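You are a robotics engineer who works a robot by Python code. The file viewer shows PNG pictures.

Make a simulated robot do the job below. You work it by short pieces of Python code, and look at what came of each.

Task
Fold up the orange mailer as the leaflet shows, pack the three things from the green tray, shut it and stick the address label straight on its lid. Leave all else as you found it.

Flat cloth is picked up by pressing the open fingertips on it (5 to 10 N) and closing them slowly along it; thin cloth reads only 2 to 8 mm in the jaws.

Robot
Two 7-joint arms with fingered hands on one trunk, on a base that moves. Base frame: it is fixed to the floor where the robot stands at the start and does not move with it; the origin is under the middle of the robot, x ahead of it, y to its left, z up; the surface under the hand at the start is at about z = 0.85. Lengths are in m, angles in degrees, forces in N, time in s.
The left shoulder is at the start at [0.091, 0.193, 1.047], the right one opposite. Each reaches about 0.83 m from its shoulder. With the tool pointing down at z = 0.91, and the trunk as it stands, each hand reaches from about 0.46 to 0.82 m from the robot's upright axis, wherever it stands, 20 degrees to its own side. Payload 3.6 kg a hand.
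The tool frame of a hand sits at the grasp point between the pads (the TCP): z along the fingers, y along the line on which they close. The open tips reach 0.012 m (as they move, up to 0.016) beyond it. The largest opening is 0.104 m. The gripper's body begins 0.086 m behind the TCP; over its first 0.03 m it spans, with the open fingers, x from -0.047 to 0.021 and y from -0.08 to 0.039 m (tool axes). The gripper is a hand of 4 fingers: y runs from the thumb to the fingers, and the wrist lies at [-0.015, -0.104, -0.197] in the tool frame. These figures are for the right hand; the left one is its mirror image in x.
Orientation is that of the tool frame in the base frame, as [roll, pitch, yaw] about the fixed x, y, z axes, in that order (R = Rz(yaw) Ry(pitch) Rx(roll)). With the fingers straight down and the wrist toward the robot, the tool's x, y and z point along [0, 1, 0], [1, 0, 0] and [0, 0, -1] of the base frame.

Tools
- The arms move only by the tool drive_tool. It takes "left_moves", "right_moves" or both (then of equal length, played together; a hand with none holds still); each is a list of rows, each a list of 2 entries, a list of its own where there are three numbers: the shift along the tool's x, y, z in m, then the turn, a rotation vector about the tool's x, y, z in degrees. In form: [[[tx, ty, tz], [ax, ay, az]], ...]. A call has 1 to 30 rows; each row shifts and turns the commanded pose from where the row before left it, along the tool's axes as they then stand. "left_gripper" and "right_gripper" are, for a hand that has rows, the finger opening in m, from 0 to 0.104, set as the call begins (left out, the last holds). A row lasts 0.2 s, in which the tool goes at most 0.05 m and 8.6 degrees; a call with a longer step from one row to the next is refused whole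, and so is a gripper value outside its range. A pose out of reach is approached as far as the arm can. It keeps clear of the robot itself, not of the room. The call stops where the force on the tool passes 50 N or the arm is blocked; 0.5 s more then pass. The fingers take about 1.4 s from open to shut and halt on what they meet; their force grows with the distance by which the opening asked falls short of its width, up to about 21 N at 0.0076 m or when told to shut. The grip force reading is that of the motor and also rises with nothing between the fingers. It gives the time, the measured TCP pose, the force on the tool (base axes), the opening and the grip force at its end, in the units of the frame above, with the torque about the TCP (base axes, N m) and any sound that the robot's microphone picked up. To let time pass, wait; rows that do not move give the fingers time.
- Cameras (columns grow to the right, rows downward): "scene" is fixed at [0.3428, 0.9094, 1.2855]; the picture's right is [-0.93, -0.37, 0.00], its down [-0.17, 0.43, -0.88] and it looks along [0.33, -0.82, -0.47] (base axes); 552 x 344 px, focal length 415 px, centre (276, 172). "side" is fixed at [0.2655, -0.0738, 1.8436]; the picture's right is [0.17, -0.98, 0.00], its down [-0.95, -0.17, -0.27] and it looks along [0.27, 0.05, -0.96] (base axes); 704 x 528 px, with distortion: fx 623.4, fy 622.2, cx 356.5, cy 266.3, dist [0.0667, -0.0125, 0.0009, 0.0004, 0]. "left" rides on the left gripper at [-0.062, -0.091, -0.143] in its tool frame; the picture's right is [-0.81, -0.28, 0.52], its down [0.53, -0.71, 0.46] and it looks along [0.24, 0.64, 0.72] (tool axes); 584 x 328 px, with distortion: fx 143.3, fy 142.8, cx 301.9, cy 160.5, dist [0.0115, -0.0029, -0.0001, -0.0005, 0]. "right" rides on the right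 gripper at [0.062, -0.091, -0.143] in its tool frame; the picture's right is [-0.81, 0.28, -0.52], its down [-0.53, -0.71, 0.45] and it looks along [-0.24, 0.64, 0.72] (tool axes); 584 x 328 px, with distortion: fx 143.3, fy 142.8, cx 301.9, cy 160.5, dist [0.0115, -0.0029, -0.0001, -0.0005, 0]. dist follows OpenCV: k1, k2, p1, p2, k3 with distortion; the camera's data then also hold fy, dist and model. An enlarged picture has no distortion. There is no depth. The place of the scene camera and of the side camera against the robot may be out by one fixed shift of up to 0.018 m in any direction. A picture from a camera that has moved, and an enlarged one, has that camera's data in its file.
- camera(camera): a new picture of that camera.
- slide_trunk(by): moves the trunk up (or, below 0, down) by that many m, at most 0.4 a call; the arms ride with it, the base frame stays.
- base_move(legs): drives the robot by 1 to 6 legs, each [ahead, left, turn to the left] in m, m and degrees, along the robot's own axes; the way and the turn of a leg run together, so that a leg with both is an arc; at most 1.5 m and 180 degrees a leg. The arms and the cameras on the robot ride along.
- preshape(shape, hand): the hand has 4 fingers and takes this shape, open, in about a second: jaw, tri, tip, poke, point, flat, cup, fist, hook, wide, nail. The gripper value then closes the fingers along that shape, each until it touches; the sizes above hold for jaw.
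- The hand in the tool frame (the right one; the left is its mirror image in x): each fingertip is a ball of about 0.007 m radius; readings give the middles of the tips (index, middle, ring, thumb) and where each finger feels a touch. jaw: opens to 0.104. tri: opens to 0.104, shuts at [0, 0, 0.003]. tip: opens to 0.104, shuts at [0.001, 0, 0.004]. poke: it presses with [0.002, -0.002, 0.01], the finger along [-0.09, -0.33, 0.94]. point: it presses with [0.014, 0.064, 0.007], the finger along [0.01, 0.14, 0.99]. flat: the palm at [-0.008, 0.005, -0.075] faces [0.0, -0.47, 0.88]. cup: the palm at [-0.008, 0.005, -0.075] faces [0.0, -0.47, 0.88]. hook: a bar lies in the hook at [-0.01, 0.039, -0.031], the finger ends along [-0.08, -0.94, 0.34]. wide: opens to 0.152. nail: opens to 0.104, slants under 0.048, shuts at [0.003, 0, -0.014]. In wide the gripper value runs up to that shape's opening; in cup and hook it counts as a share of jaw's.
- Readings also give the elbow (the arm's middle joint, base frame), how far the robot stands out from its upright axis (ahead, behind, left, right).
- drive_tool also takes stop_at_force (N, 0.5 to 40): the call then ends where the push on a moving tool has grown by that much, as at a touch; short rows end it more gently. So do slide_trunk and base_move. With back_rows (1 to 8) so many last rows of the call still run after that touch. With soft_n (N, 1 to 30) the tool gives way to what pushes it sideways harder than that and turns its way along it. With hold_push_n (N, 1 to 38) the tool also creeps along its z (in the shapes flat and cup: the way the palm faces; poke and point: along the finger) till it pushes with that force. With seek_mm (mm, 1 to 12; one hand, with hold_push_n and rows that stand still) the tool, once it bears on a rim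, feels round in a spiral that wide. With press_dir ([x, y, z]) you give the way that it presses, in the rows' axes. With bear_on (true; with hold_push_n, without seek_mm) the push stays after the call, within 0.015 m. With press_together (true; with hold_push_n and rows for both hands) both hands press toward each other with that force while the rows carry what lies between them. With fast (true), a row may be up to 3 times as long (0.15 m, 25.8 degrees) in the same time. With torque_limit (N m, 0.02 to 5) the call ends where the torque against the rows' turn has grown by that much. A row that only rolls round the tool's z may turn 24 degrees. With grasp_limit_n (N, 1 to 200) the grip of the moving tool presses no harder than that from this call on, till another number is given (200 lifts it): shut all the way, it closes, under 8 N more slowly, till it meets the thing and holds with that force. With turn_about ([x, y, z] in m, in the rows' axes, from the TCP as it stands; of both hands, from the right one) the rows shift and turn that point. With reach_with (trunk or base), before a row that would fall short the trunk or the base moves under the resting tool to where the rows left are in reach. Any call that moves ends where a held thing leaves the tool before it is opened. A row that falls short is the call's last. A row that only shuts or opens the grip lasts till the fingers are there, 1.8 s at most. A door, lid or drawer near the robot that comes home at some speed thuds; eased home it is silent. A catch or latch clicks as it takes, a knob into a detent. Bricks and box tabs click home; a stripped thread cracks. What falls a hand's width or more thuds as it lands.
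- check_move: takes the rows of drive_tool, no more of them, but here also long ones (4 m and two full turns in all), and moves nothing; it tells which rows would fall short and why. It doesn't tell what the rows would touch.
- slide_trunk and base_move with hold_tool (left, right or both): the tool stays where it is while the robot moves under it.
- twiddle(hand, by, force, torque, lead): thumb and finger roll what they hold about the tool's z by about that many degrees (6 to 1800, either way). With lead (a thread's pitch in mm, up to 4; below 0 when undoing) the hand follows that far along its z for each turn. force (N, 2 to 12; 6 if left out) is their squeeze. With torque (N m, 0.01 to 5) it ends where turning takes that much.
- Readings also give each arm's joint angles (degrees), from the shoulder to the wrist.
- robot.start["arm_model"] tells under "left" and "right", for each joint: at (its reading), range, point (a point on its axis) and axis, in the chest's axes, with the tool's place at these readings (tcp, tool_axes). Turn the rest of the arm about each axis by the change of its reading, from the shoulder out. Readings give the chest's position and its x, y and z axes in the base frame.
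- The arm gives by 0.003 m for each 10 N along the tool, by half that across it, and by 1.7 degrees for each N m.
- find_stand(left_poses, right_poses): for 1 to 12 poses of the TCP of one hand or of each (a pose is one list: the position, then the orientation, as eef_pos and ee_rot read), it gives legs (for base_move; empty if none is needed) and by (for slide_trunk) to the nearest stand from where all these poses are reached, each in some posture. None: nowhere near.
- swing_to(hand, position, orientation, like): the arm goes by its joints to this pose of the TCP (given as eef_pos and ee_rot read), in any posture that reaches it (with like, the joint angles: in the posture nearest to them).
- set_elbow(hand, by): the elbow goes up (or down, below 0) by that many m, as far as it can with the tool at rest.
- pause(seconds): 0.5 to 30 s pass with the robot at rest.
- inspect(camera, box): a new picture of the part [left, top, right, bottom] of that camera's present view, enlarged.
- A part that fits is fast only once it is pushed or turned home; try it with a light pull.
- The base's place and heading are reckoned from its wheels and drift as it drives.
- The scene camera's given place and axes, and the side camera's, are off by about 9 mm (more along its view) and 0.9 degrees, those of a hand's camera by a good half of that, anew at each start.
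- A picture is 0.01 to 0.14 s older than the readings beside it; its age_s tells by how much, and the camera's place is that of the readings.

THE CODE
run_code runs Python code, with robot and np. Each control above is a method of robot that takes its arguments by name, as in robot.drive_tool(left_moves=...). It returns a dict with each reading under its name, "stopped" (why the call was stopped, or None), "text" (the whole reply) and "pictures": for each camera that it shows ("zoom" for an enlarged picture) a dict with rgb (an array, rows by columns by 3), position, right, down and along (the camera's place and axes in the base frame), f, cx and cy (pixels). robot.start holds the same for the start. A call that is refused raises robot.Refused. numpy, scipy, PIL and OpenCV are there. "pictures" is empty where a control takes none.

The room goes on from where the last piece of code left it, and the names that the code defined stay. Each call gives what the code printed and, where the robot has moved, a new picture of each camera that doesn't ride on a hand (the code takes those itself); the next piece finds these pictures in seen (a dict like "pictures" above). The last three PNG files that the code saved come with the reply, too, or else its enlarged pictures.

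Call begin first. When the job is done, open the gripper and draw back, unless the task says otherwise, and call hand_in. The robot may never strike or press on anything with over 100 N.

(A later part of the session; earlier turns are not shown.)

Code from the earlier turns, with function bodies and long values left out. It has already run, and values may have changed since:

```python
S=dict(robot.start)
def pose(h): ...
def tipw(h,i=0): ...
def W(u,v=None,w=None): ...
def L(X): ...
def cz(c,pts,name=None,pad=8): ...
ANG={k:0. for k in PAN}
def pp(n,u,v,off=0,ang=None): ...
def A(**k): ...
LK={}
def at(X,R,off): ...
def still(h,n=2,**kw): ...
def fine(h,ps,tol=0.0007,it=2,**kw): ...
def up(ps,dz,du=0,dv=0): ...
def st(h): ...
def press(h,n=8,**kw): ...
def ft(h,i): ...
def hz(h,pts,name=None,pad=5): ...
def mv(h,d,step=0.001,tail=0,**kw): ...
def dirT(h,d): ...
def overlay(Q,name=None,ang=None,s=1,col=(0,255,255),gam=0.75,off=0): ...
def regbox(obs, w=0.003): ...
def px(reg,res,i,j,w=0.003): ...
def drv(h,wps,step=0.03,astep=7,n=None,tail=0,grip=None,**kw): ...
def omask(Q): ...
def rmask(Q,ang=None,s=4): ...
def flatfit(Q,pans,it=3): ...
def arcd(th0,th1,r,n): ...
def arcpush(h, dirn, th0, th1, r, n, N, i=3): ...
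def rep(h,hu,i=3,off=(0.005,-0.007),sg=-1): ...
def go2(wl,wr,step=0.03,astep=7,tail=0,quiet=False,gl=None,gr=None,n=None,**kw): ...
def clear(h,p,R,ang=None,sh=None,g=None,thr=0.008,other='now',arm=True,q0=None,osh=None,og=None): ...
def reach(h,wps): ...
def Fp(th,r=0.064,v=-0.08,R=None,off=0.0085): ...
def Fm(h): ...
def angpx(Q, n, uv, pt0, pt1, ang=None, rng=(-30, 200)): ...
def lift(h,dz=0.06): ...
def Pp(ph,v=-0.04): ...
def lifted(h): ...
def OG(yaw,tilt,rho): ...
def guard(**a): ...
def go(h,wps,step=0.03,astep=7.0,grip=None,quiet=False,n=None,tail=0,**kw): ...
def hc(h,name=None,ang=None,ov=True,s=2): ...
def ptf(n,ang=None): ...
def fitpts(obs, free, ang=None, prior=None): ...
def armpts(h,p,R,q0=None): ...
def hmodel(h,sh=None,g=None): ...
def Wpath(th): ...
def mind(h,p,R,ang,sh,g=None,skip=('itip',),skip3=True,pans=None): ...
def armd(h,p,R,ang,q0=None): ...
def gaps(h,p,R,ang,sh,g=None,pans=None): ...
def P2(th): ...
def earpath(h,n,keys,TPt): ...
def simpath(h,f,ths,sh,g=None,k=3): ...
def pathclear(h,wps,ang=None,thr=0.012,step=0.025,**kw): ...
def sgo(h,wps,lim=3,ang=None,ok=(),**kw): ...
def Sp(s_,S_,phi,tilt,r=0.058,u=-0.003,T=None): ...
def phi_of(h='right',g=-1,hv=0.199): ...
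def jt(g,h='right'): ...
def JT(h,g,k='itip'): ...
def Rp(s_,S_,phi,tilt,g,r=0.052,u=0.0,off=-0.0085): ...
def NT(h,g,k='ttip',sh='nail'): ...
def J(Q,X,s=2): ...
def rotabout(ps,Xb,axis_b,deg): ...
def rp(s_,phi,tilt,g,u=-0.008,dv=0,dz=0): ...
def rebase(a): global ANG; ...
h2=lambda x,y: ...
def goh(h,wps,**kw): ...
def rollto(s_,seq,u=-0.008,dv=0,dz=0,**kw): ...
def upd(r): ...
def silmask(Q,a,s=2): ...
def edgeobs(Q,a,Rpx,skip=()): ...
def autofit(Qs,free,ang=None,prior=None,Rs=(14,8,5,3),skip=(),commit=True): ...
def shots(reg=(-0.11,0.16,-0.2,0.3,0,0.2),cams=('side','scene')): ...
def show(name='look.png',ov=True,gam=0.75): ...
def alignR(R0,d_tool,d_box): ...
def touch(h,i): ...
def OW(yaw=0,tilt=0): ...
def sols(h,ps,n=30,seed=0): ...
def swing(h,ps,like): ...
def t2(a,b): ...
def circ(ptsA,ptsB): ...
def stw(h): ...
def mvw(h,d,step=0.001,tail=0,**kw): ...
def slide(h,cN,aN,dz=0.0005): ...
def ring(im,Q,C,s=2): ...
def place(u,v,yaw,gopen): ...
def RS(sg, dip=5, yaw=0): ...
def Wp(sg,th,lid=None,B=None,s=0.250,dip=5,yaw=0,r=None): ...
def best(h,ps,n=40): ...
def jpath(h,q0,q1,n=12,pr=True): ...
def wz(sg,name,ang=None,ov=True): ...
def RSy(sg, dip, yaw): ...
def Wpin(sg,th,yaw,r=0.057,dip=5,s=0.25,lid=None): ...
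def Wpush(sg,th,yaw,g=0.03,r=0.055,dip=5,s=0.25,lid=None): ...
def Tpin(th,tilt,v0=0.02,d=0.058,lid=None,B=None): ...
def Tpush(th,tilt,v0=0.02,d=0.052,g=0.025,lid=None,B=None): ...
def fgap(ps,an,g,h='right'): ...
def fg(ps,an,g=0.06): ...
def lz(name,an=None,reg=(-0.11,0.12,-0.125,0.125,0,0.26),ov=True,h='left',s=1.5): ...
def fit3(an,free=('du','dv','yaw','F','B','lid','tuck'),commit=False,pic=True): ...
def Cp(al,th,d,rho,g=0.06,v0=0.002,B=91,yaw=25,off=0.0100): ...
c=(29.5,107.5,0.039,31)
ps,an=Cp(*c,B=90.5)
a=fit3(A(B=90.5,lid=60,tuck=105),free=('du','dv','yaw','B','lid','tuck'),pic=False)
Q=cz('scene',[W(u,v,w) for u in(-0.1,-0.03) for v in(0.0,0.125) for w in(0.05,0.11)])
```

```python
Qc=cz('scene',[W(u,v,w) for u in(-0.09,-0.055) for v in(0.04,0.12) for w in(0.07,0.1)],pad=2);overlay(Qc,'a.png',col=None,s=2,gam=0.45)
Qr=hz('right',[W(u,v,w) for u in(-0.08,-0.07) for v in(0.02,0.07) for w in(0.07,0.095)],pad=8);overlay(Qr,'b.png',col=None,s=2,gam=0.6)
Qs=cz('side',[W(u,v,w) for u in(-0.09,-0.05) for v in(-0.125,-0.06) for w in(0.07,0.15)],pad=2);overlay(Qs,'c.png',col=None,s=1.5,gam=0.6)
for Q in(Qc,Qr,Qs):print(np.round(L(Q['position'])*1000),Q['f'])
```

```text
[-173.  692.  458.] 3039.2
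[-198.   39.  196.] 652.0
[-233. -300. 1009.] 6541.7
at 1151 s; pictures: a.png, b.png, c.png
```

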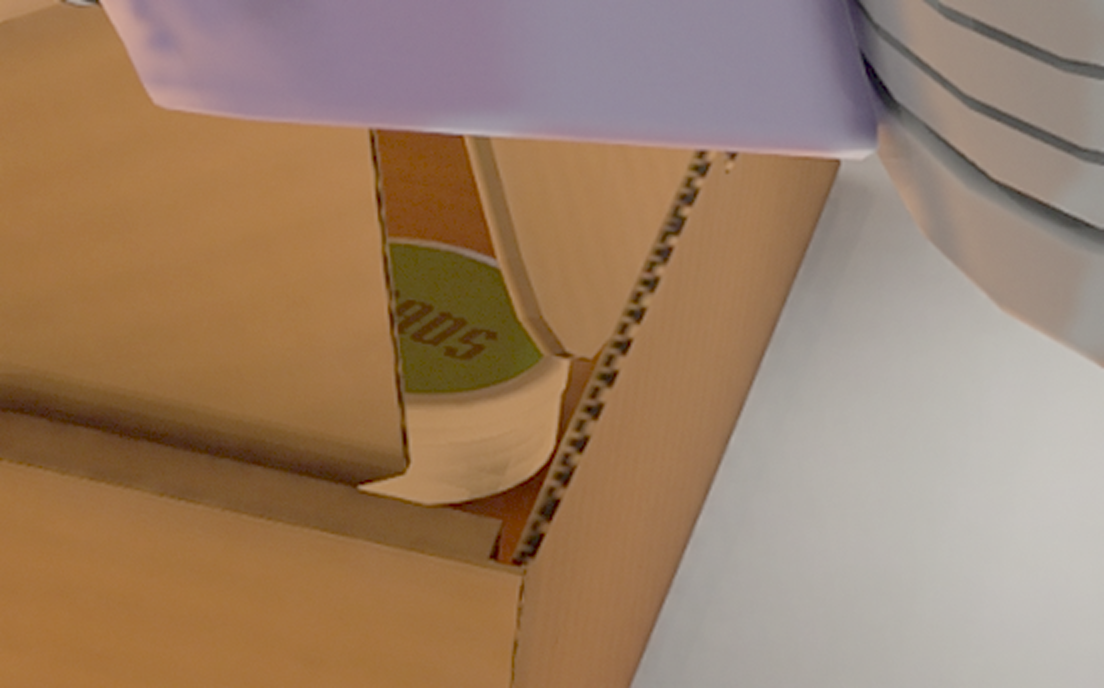

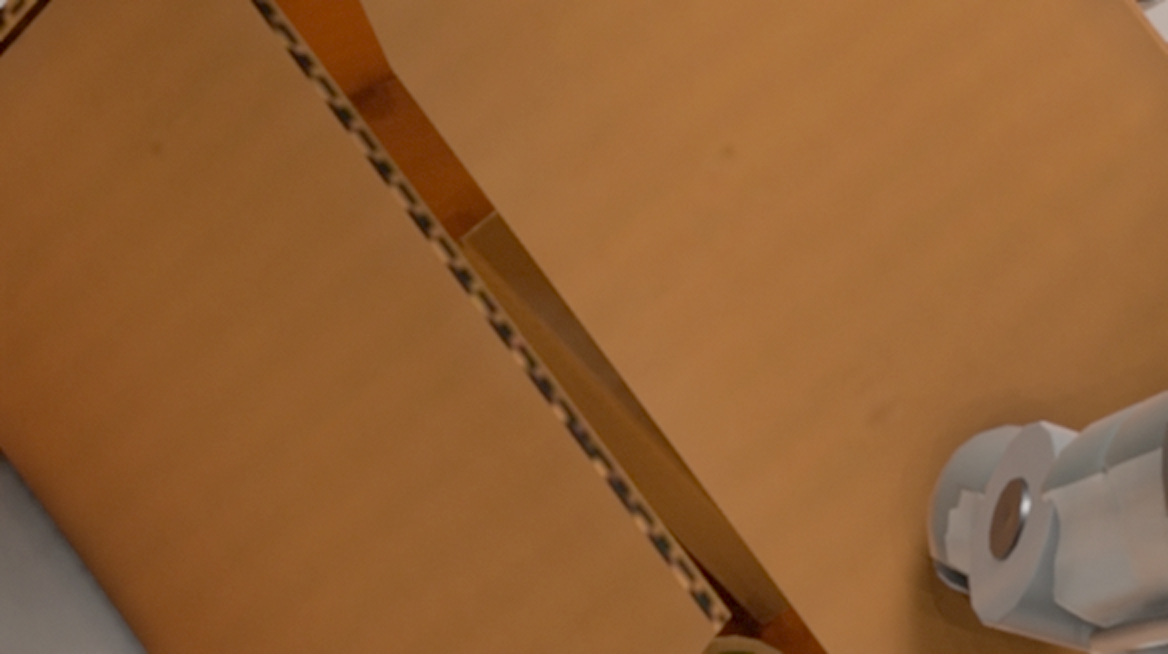

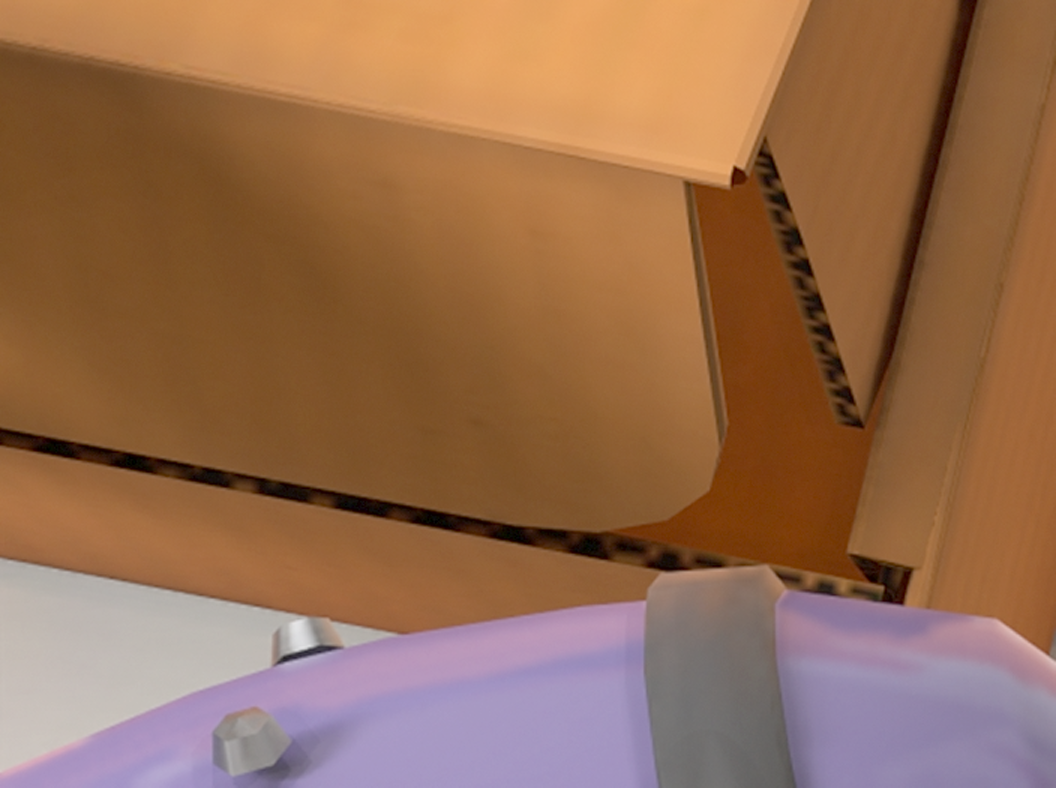

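```python
r=mv('left',[0,0,-0.016],step=0.002,tail=3);print(S.get('left_mean force'));st('right')
def gapshots():
    Qr=hz('right',[W(u,v,w) for u in(-0.08,-0.07) for v in(0.02,0.07) for w in(0.07,0.095)],pad=8);overlay(Qr,'b.png',col=None,s=1.5,gam=0.6)
    Qs=cz('side',[W(u,v,w) for u in(-0.09,-0.05) for v in(-0.125,-0.06) for w in(0.07,0.15)],pad=2);overlay(Qs,'c.png',col=None,s=1.2,gam=0.6)
a=fit3(A(B=89,lid=61,tuck=102),free=('du','dv','yaw','B','lid','tuck'),pic=False)
overlay(LK['side'],'a.png',ang=a)
gapshots()
```

```text
left t1153 tcp [88.7 -2.  22.6] idx [85.3, -39.5, 25.8] mid [101.3, -41.8, 22.2] th [86.7, 34.4, 12.1] F [ 1.3 -0.5  0.8] w 0.0644 touch [[-0.0121, 0.0373, 0.0054], None, None, [-0.0056, -0.0378, 0.0048]] elb [0.3516, 0.4226, 1.0844]  
[2.37, -0.19, 1.45]
right t1153 tcp [-45.4  16.8 133.8] idx [-17.4, 37.9, 145.8] mid [-10.2, 22.5, 149.5] th [-73.1, 0.3, 114.1] F [-2.6 -0.3  1.4] w 0.0599 touch [None, None, None, [-0.0018, -0.034, 0.008]] elb [0.3762, -0.0829, 1.1109]  
fit {'du': 0.0015, 'dv': -0.0015, 'yaw': 0.1, 'B': 91.1, 'lid': 59.6, 'tuck': 99.7} n 178 med 0.38
tuck 3 [339.4   1.8  -6.4]
lid 0 [266.6  39.4 -15. ]
lid 1 [262.1  23.9 -21.7]
tip [-78.2  -1.5  84.9] wall [-73.7  -1.5  76.4]
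at 1153 s; pictures: scene, side, a.png, b.png, c.png
```

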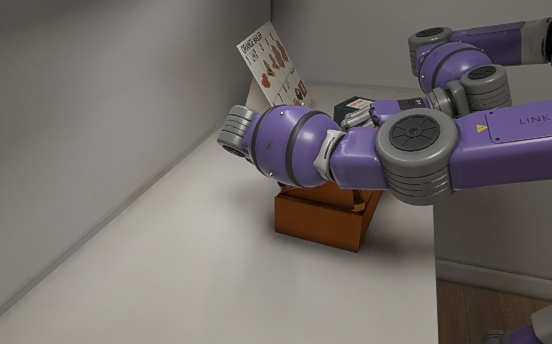

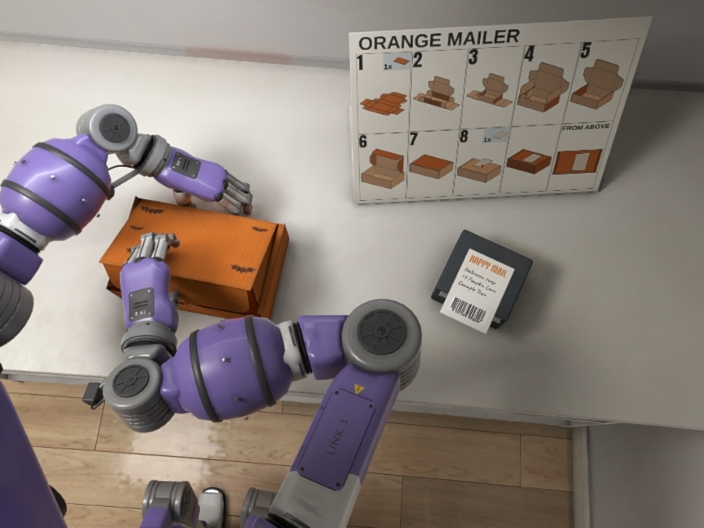

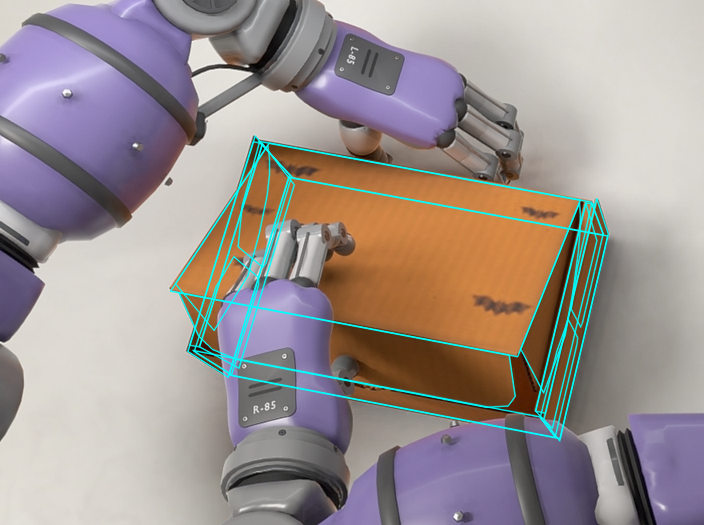

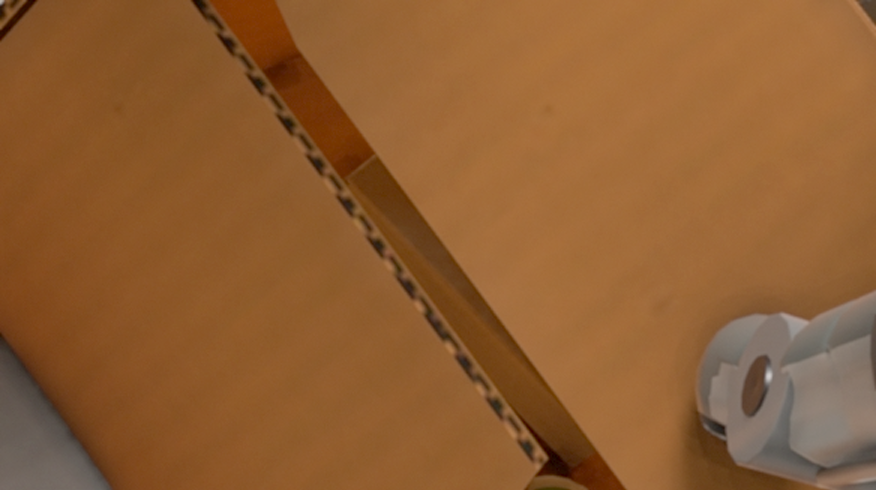

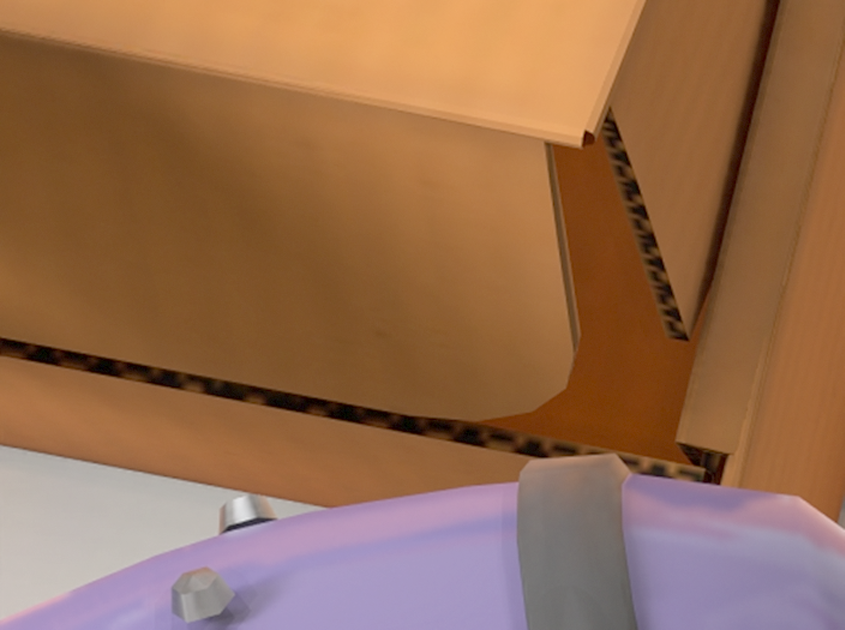

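```python
r=mv('right',[0.0025,0,-0.006],step=0.001,tail=3);print(S.get('right_mean force'));st('left')
a=fit3(A(B=90,lid=62,tuck=104),free=('du','dv','yaw','B','lid','tuck'),pic=False)
Qc=cz('scene',[W(u,v,w) for u in(-0.09,-0.055) for v in(0.04,0.12) for w in(0.07,0.1)],pad=2);overlay(Qc,'a.png',col=None,s=1.5,gam=0.45)
gapshots()
```

```text
right t1156 tcp [-42.2  17.7 127.9] idx [-14.2, 38.8, 139.9] mid [-7.0, 23.3, 143.5] th [-70.0, 1.4, 108.2] F [-1.9 -0.3  2.2] w 0.0598 touch [None, None, None, [-0.0025, -0.0339, 0.0071]] elb [0.3803, -0.0846, 1.1086]  
[-2.6, -0.12, 1.42]
left t1156 tcp [89.1 -2.4 22.5] idx [87.0, -43.2, 25.7] mid [102.9, -43.7, 24.0] th [87.4, 36.4, 13.2] F [ 2.5 -0.6  0.7] w 0.0675 touch [[-0.0113, 0.0399, 0.0052], None, None, [-0.0055, -0.0407, 0.004]] elb [0.3527, 0.4241, 1.0793]  
fit {'du': 0.0025, 'dv': 0.0003, 'yaw': -0.2, 'B': 90.9, 'lid': 61.2, 'tuck': 105.9} n 190 med 0.51
tuck 3 [340.    1.   -7.6]
lid 0 [261.7  38.7 -13.4]
lid 1 [257.1  23.2 -20. ]
tip [-69.9   0.3  79. ] wall [-72.7   0.3  76.4]
at 1156 s; pictures: scene, side, a.png, b.png, c.png
```

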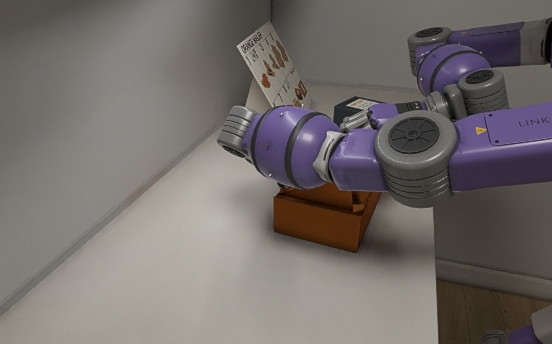

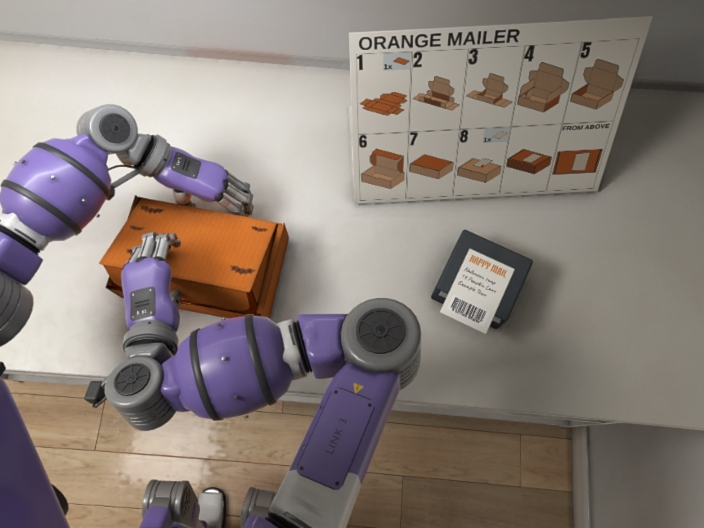

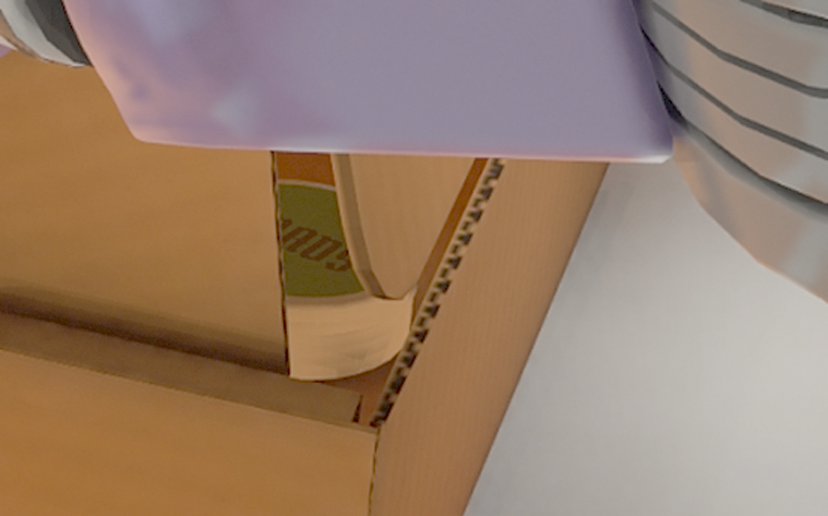

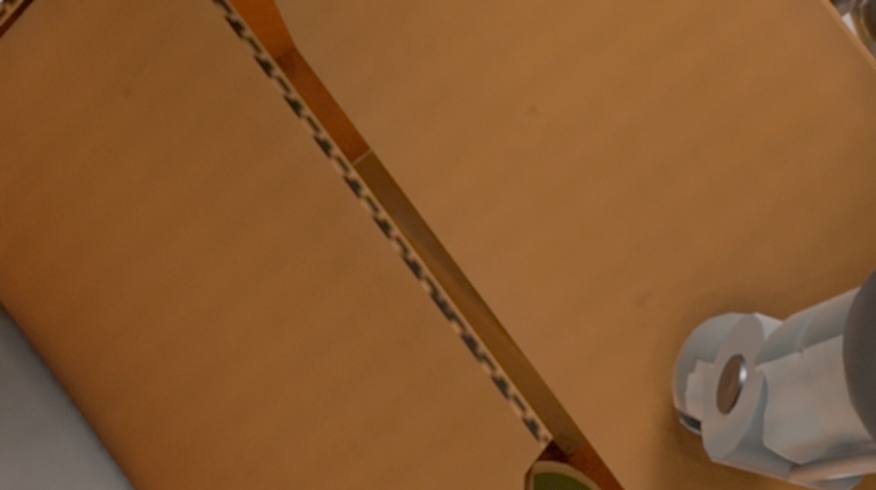

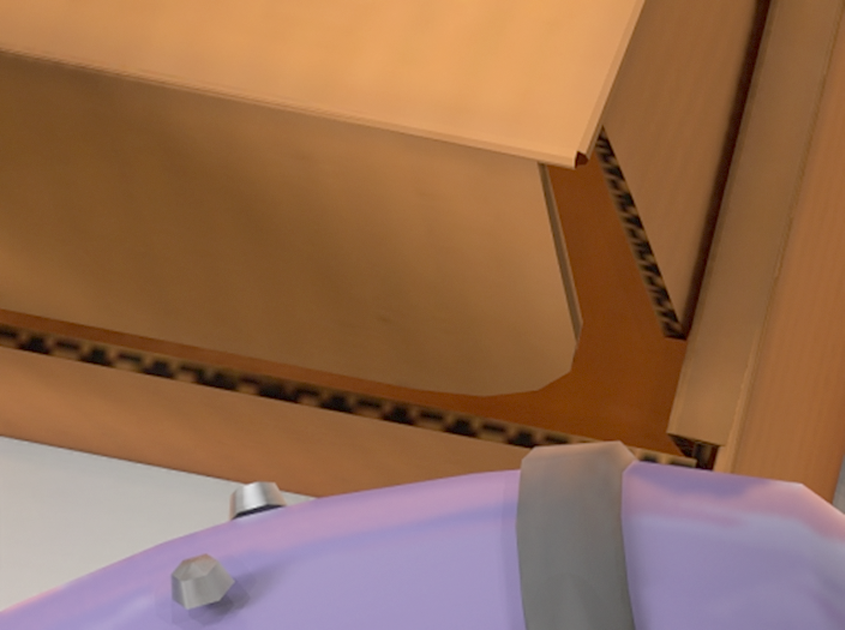

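```python
r=mv('right',[-0.0007,0,-0.008],step=0.001,tail=3);print(S.get('right_mean force'))
a=fit3(A(B=90.5,lid=65,tuck=106),free=('du','dv','yaw','B','lid','tuck'),pic=False)
Qc=cz('scene',[W(u,v,w) for u in(-0.09,-0.055) for v in(0.04,0.12) for w in(0.07,0.1)],pad=2);overlay(Qc,'a.png',col=None,s=1.5,gam=0.45)
gapshots()
```

```text
right t1158 tcp [-42.8  18.5 119.8] idx [-14.7, 39.6, 131.8] mid [-7.5, 24.1, 135.4] th [-70.5, 2.2, 100.1] F [-3.2  0.   0.9] w 0.0599 touch [None, None, None, [-0.0019, -0.0337, 0.007]] elb [0.3755, -0.081, 1.1066]  
[-2.75, 0.55, 1.63]
fit {'du': 0.0014, 'dv': -0.0001, 'yaw': -0.3, 'B': 89.8, 'lid': 65.7, 'tuck': 108.2} n 182 med 0.55
tuck 3 [338.6   2.3  -8.3]
lid 0 [258.1  40.  -12.5]
lid 1 [253.   24.6 -18.8]
tip [-66.9  -0.2  69.6] wall [-73.8  -0.2  76.4]
at 1158 s; pictures: scene, side, a.png, b.png, c.png
```

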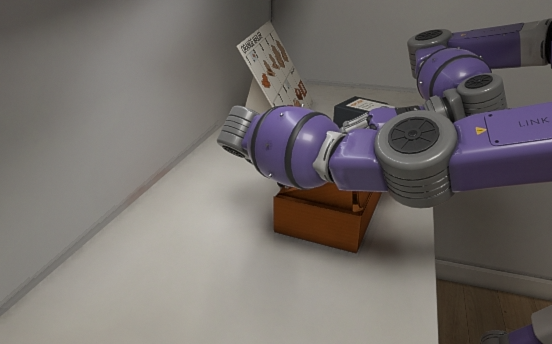

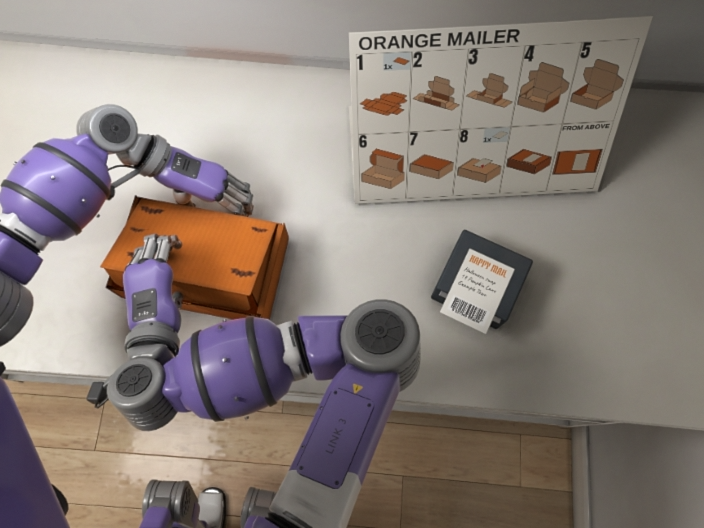

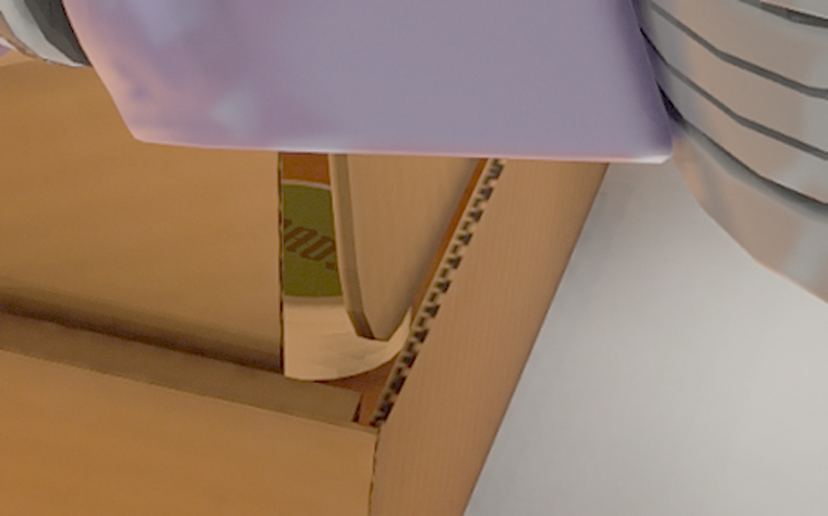

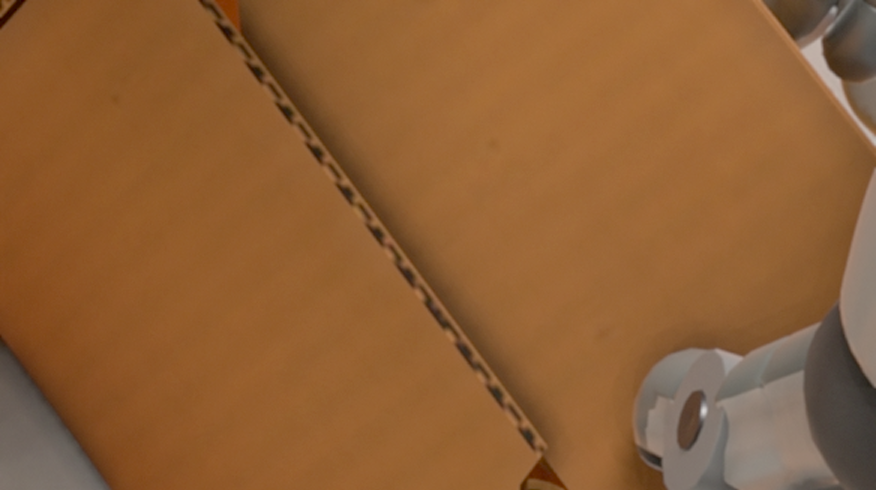

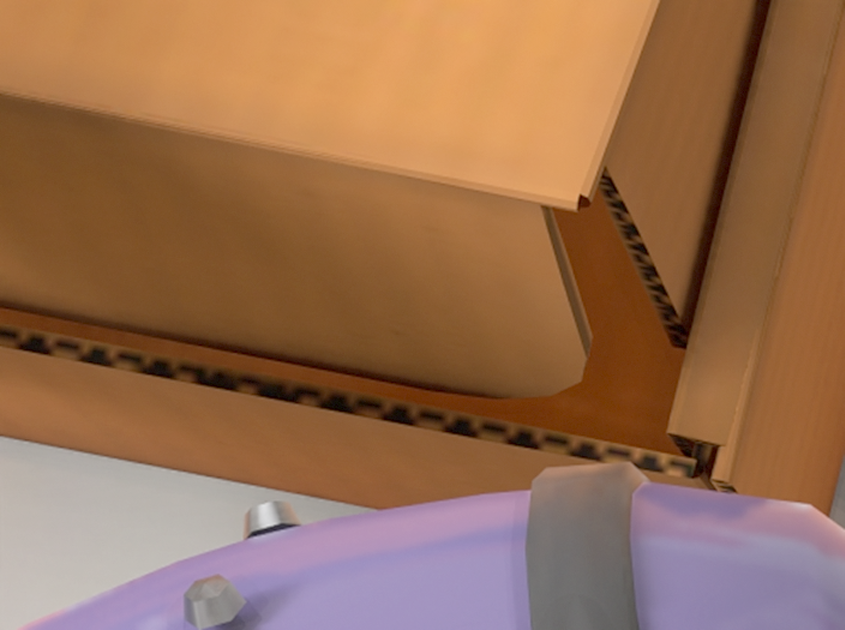

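```python
a['dv']=0.0;a['du']=0.0018;a['B']=90.3;a['lid']=65.2;a['tuck']=106;rebase(a)
def Lp(al,e,rho,g=0.06,v0=0.039,B=90.3,yaw=25,off=0.0084,th=None):
    a=A(B=B,lid=180-al-B,tuck=th if th else 90+al*0.68)
    return at(pp('lid',0.2999-e,v0,-off,a),OG(yaw,0,rho),[0.006,0.007+g/2,0.004]),a
w1=up(pose('right'),-0.011,du=-0.004)
(w2,an2),(w3,an3)=Lp(19,0.040,24),Lp(11,0.039,14)
for ps,an in((w2,an2),(w3,an3)): print(np.round(L(ps[0])*1000,1),clear('right',*ps,ang=an,g=0.06,thr=0.012))
drv('right',[w1,w2],step=0.002,astep=1.5,tail=2);print(S.get('right_mean force'))
drv('right',[w3],step=0.002,astep=1.5,tail=3);print(S.get('right_mean force'))
a=fit3(an3,free=('du','dv','yaw','B','lid'),pic=False)
overlay(LK['side'],'a.png',col=None);overlay(LK['right'],'b.png',col=None,s=1.5)
```

```text
{'c': array([0.499 , 0.2222, 0.85  ]), 'a': -1.4035287937697676} {'base': 0.0, 'F': 89.7, 'B': 90.3, 'lid': 65.2, 'tuck': 106.0, 'eFL': 90.0, 'eBL': 90.0, 'SL': 90.0, 'TL': 90.0, 'IL': 90.0, 'wL': 92.2, 'eFR': 90.0, 'eBR': 90.0, 'SR': 90.0, 'TR': 90.0, 'IR': 90.0, 'wR': 84.0, 'pitch': 0.0}
[-54.7  17.9 110.5] lid:itip -0, tuck:ttip 8
[-61.8  17.9 101.7] lid:itip 0
right t1161 tcp [-53.5  19.3 113.3] idx [-24.2, 40.3, 122.1] mid [-16.8, 24.8, 125.0] th [-83.2, 2.9, 96.8] F [1.1 0.6 2.9] w 0.0616 touch [[0.0069, 0.0343, 0.0081], None, None, None] elb [0.3784, -0.0842, 1.0999] stopped in row 13 (left hand): the held thing left the tool; the commanded pose is now the 
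[1.64, -0.44, 2.29]
right t1164 tcp [-62.   16.  100.9] idx [-31.6, 37.0, 104.1] mid [-23.7, 21.5, 105.5] th [-94.3, -0.4, 90.2] F [ 1.1 -1.3  2.7] w 0.061 touch [[0.0096, 0.0391, 0.0119], None, None, None] elb [0.3734, -0.0926, 1.1019]  
[1.19, -0.63, 2.36]
fit {'du': -0.0036, 'dv': -0.0016, 'yaw': 0.9, 'B': 90.9, 'lid': 79.0} n 209 med 0.72
tuck 3 [312.7   1.4 -18.3]
lid 0 [256.5  37.8  -9.6]
lid 1 [249.2  22.2 -12.4]
tip [-80.   -1.6  33.8] wall [-78.8  -1.6  76.4]
at 1164 s; pictures: scene, side, a.png, b.png
```

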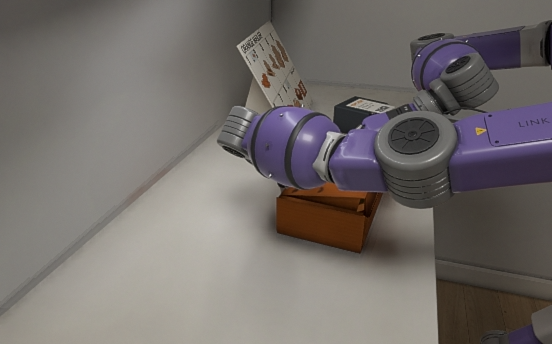

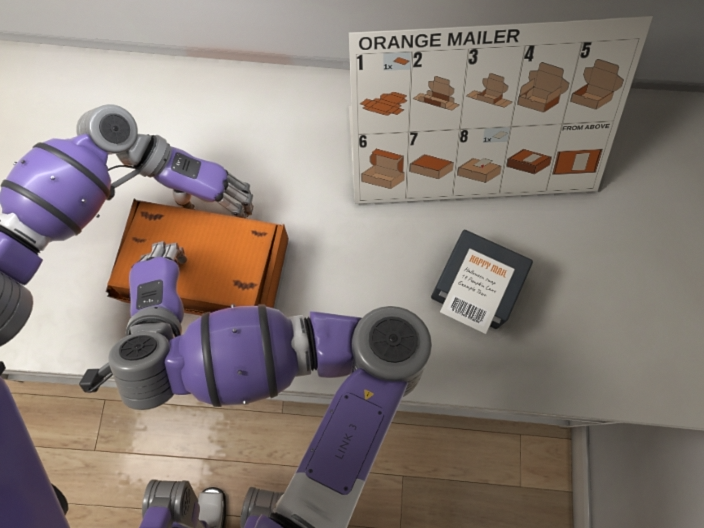

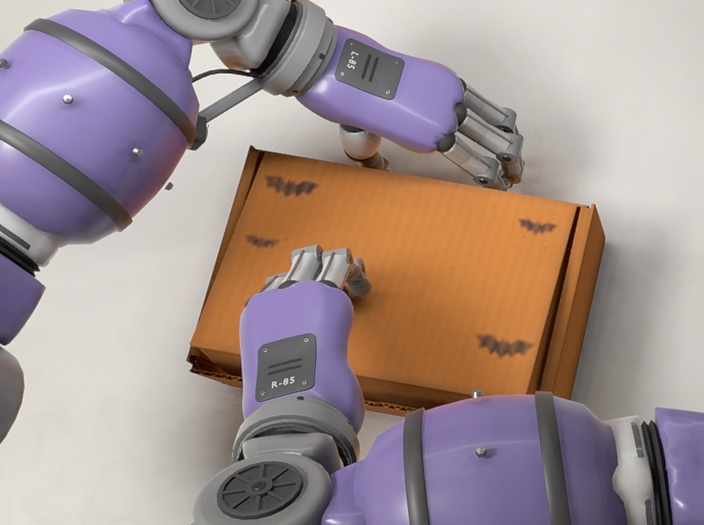

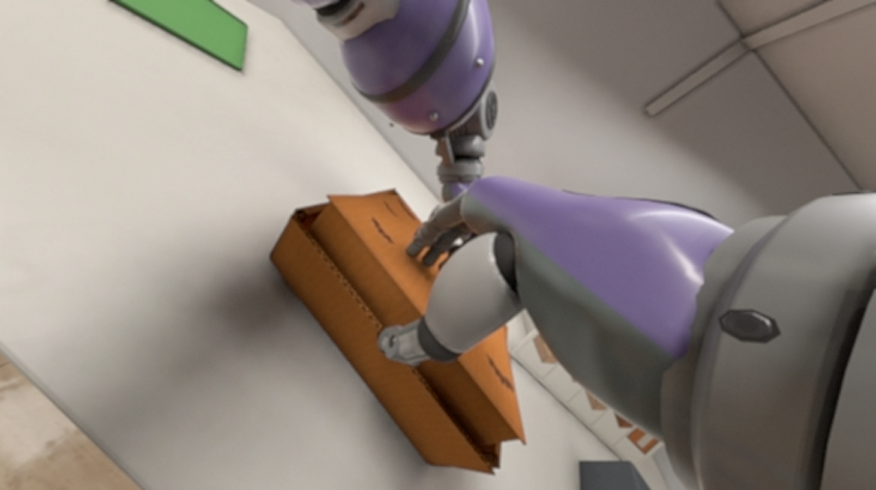

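```python
a['tuck']=97;rebase(a)
w4,an4=Lp(4,0.042,6,B=90.6,v0=0.038)
drv('right',[w4],step=0.002,astep=1.5,tail=3);print(S.get('right_mean force'))
w5,an5=Lp(0,0.042,3,B=90.6,v0=0.038)
drv('right',[w5],step=0.001,astep=1.0,tail=3,stop_at_force=6);print(S.get('right_mean force'))
r=mv('right',[0,0,-0.006],step=0.001,tail=3,stop_at_force=5);print(S.get('right_mean force'))
Qs=shots((-0.1,0.1,-0.14,0.14,0,0.1))
overlay(Qs[0],'a.png',col=None);overlay(Qs[1],'b.png',col=None,s=1.5)
Q=hz('right',[W(u,v,w) for u in(-0.08,0.08) for v in(-0.125,0.125) for w in(0,0.09)]);overlay(Q,'c.png',col=None,s=1.5)
```

```text
{'c': array([0.4953, 0.2219, 0.85  ]), 'a': -0.5231907430950571} {'base': 0.0, 'F': 89.7, 'B': 90.9, 'lid': 79.0, 'tuck': 97.0, 'eFL': 90.0, 'eBL': 90.0, 'SL': 90.0, 'TL': 90.0, 'IL': 90.0, 'wL': 92.2, 'eFR': 90.0, 'eBR': 90.0, 'SR': 90.0, 'TR': 90.0, 'IR': 90.0, 'wR': 84.0, 'pitch': 0.0}
right t1165 tcp [-62.3  15.8  92.7] idx [-31.7, 36.7, 91.8] mid [-23.7, 21.2, 92.2] th [-95.8, -0.6, 86.5] F [-0.8  1.   1.7] w 0.061 touch [[0.0103, 0.0391, 0.0118], None, None, None] elb [0.3689, -0.101, 1.1005]  
[0.49, 0.56, 2.19]
right t1168 tcp [-62.5  19.3  87.5] idx [-32.2, 40.5, 84.9] mid [-24.1, 25.1, 84.8] th [-96.1, 2.6, 83.1] F [-0.5 -0.1  1.3] w 0.0609 touch [[0.0097, 0.039, 0.012], [-0.007, 0.0367, 0.0121], None, None] elb [0.3713, -0.1006, 1.0992]  
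[0.07, 0.04, 1.57]
right t1169 tcp [-63.1  18.8  84.4] idx [-32.8, 40.1, 81.9] mid [-24.7, 24.7, 81.8] th [-96.7, 2.3, 79.9] F [-0.8 -0.3  3. ] w 0.0609 touch [None, [-0.0068, 0.0369, 0.0115], None, None] elb [0.3678, -0.1003, 1.0962] stopped in row 6 (right hand): the force on the tool changed by as much as was asked; the  
[0.07, 0.04, 1.57]
at 1169 s; pictures: scene, side, a.png, b.png, c.png
```

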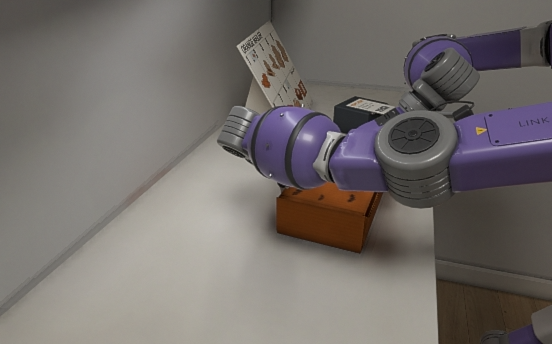

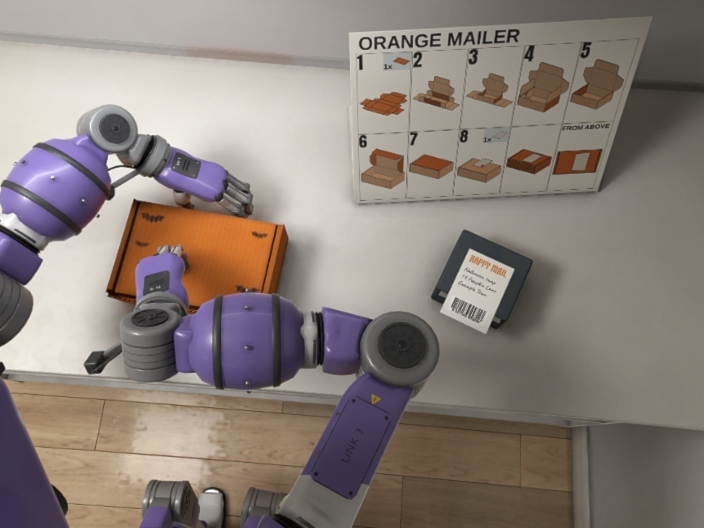

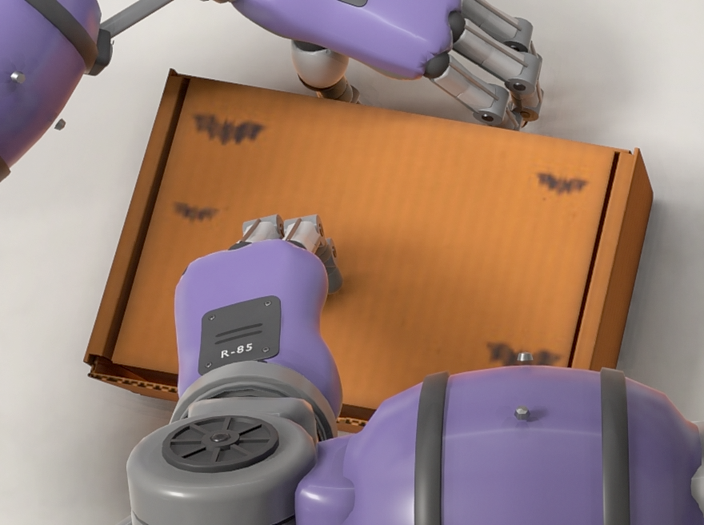

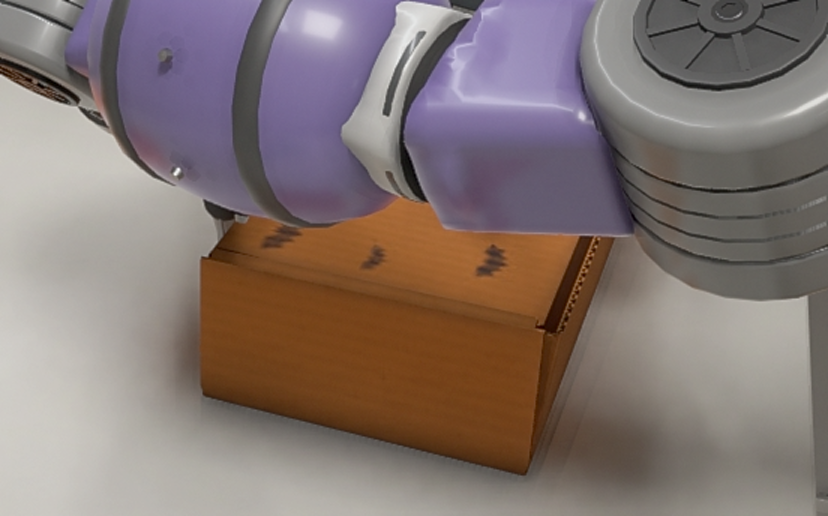

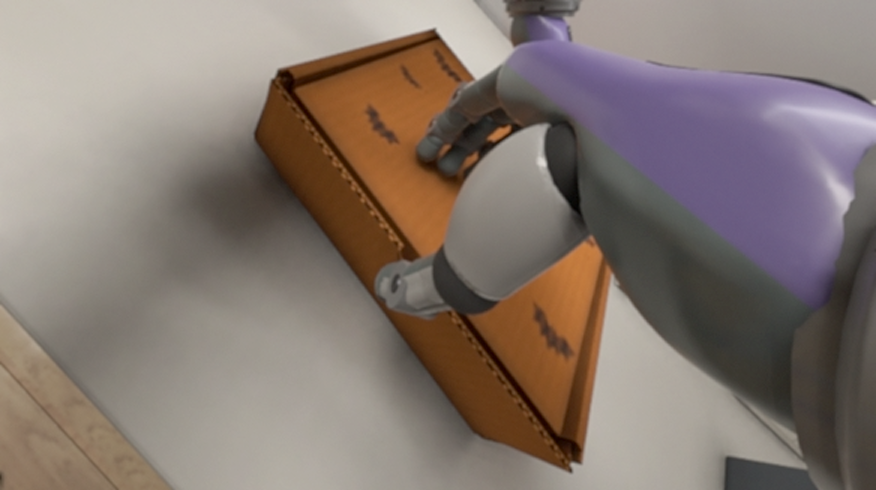

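```python
r=mv('right',[0,0,0.012],step=0.001,tail=2);print(S.get('right_mean force'))
r=mv('right',[0,0,0.03],step=0.003,tail=2);print(S.get('right_mean force'))
upd(robot.pause(seconds=2))
ANG.update(F=85,B=90.6,lid=88.5,tuck=91)
a=fit3(A(),free=('du','dv','yaw','F','B','lid'),pic=False)
Qs=shots((-0.1,0.1,-0.14,0.14,0,0.1))
overlay(Qs[0],'a.png',col=None);overlay(Qs[1],'b.png',col=None,s=1.5)
Q=hz('right',[W(u,v,w) for u in(-0.08,0.08) for v in(-0.125,0.125) for w in(0,0.09)]);overlay(Q,'c.png',col=None,s=1.5)
```

```text
right t1172 tcp [-62.5  17.7  95.7] idx [-32.2, 38.9, 93.1] mid [-24.1, 23.5, 93.0] th [-96.2, 1.1, 91.3] F [ 0.8 -0.6 -0.4] w 0.0612 touch None elb [0.367, -0.099, 1.1007]  
[-0.1, 0.06, 0.0]
right t1175 tcp [-63.7  18.8 125.1] idx [-33.4, 40.1, 122.5] mid [-25.3, 24.7, 122.4] th [-97.4, 2.3, 120.7] F [ 0.3 -0.5  0.2] w 0.0612 touch None elb [0.3788, -0.0999, 1.1138]  
[-0.48, 0.33, -0.14]
fit {'du': 0.0006, 'dv': -0.0008, 'yaw': 0.2, 'F': 84.5, 'B': 91.3, 'lid': 90.1} n 204 med 0.42
tuck 3 [250.5   3.1 -21.3]
lid 0 [257.9  40.7 -49.1]
lid 1 [249.8  25.2 -48.8]
tip [-72.5  -0.8   3.5] wall [-81.4  -0.8  76.2]
at 1177 s; pictures: scene, side, a.png, b.png, c.png
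```

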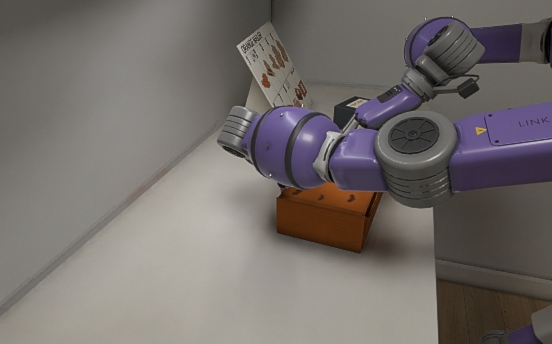

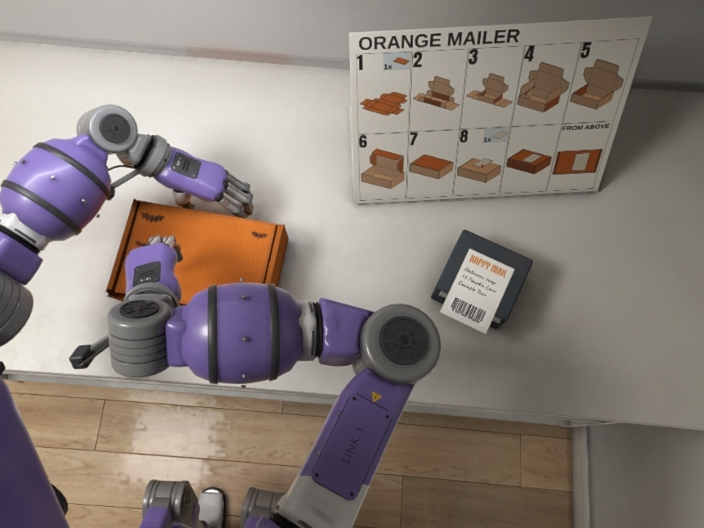

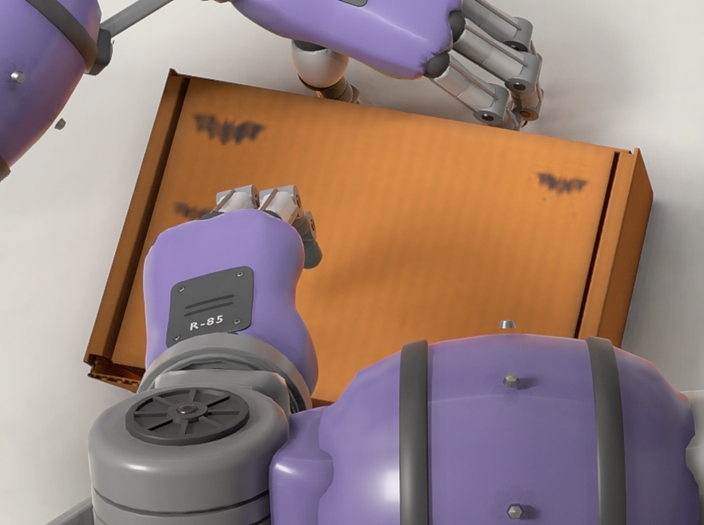

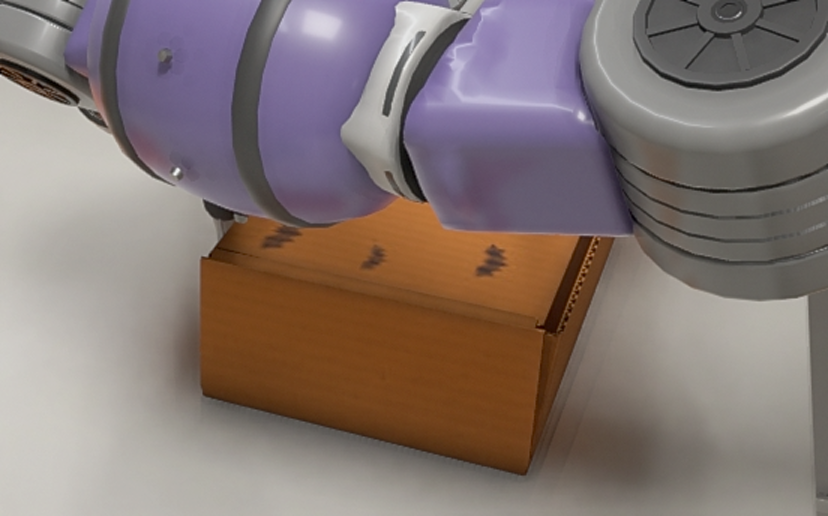

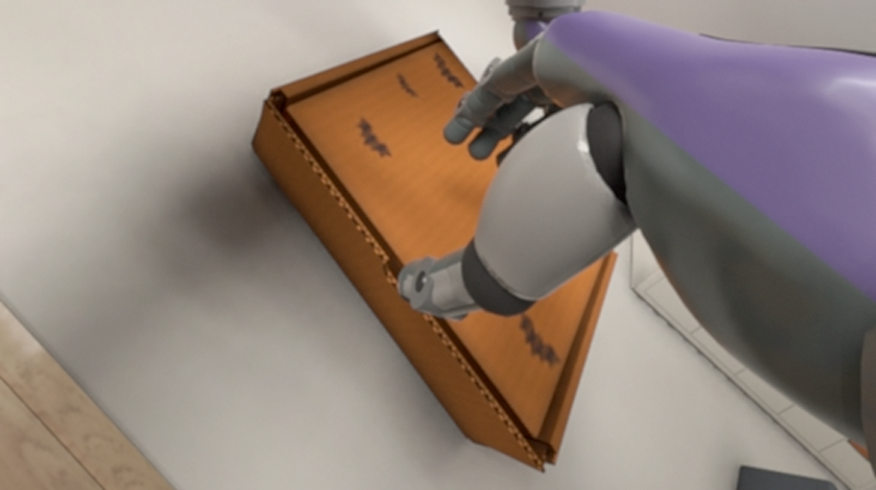

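```python
a['tuck']=89;rebase(a)
BS=at(np.array([0.0885,0.0,0.056]),OG(-86,3,-10),[-0.003,0,0.003])
print({str(k):round(float(v)*1000,1) for k,v in gaps('left',*BS,None,'jaw',0.07).items() if v<0.008})
goh('left',[up(pose('left'),0.01,du=0.004),BS],step=0.006,grip=0.08);fine('left',BS);st('left')
FP=at(np.array([-0.097,0.0,0.055]),OG(25,0,24),[0,-0.059,0.002])
print(clear('right',*FP,g=0.104,thr=0.015))
sgo('right',[up(FP,0.045),FP],grip=0.104,step=0.012);fine('right',FP);st('right')
```

```text
{'c': array([0.4959, 0.2213, 0.85  ]), 'a': -0.3694410955636439} {'base': 0.0, 'F': 84.5, 'B': 91.3, 'lid': 90.1, 'tuck': 89.0, 'eFL': 90.0, 'eBL': 90.0, 'SL': 90.0, 'TL': 90.0, 'IL': 90.0, 'wL': 92.2, 'eFR': 90.0, 'eBR': 90.0, 'SR': 90.0, 'TR': 90.0, 'IR': 90.0, 'wR': 84.0, 'pitch': 0.0}
{'ttip': 4.8, 'i3': 5.9, 'itip': 5.3, 'i2': 7.0, 't3': 5.9}
left t1178 tcp [92.8  1.2 58.1] idx [89.6, -46.6, 57.3] mid [105.7, -44.8, 55.0] th [89.1, 48.8, 53.2] F [ 0.3 -0.7  0.1] w 0.0811 touch None elb [0.3566, 0.4318, 1.0992]  
left t1180 tcp [90.3 -0.9 58.8] idx [87.6, -48.8, 58.0] mid [103.7, -46.7, 55.7] th [86.1, 46.6, 53.9] F [-0.4 -0.2  1.1] w 0.0811 touch None elb [0.3556, 0.4337, 1.1021]  
F:ttip 7, lid:itip 14, tuck:ttip 14
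path right {'F:t3': -7.0, 'lid:t3': 2.0, 'tuck:ttip': -3.0}
Traceback (most recent call last):
  File "code240", line 7, in <module>
    sgo('right',[up(FP,0.045),FP],grip=0.104,step=0.012);fine('right',FP);st('right')
    ~~~^^^^^^^^^^^^^^^^^^^^^^^^^^^^^^^^^^^^^^^^^^^^^^^^^
  File "code85", line 17, in sgo
    if bad: raise Exception('PATH %s'%bad)
            ^^^^^^^^^^^^^^^^^^^^^^^^^^^^^^
Exception: PATH {'F:t3': -7.0, 'lid:t3': 2.0, 'tuck:ttip': -3.0}
at 1180 s; pictures: scene, side
```

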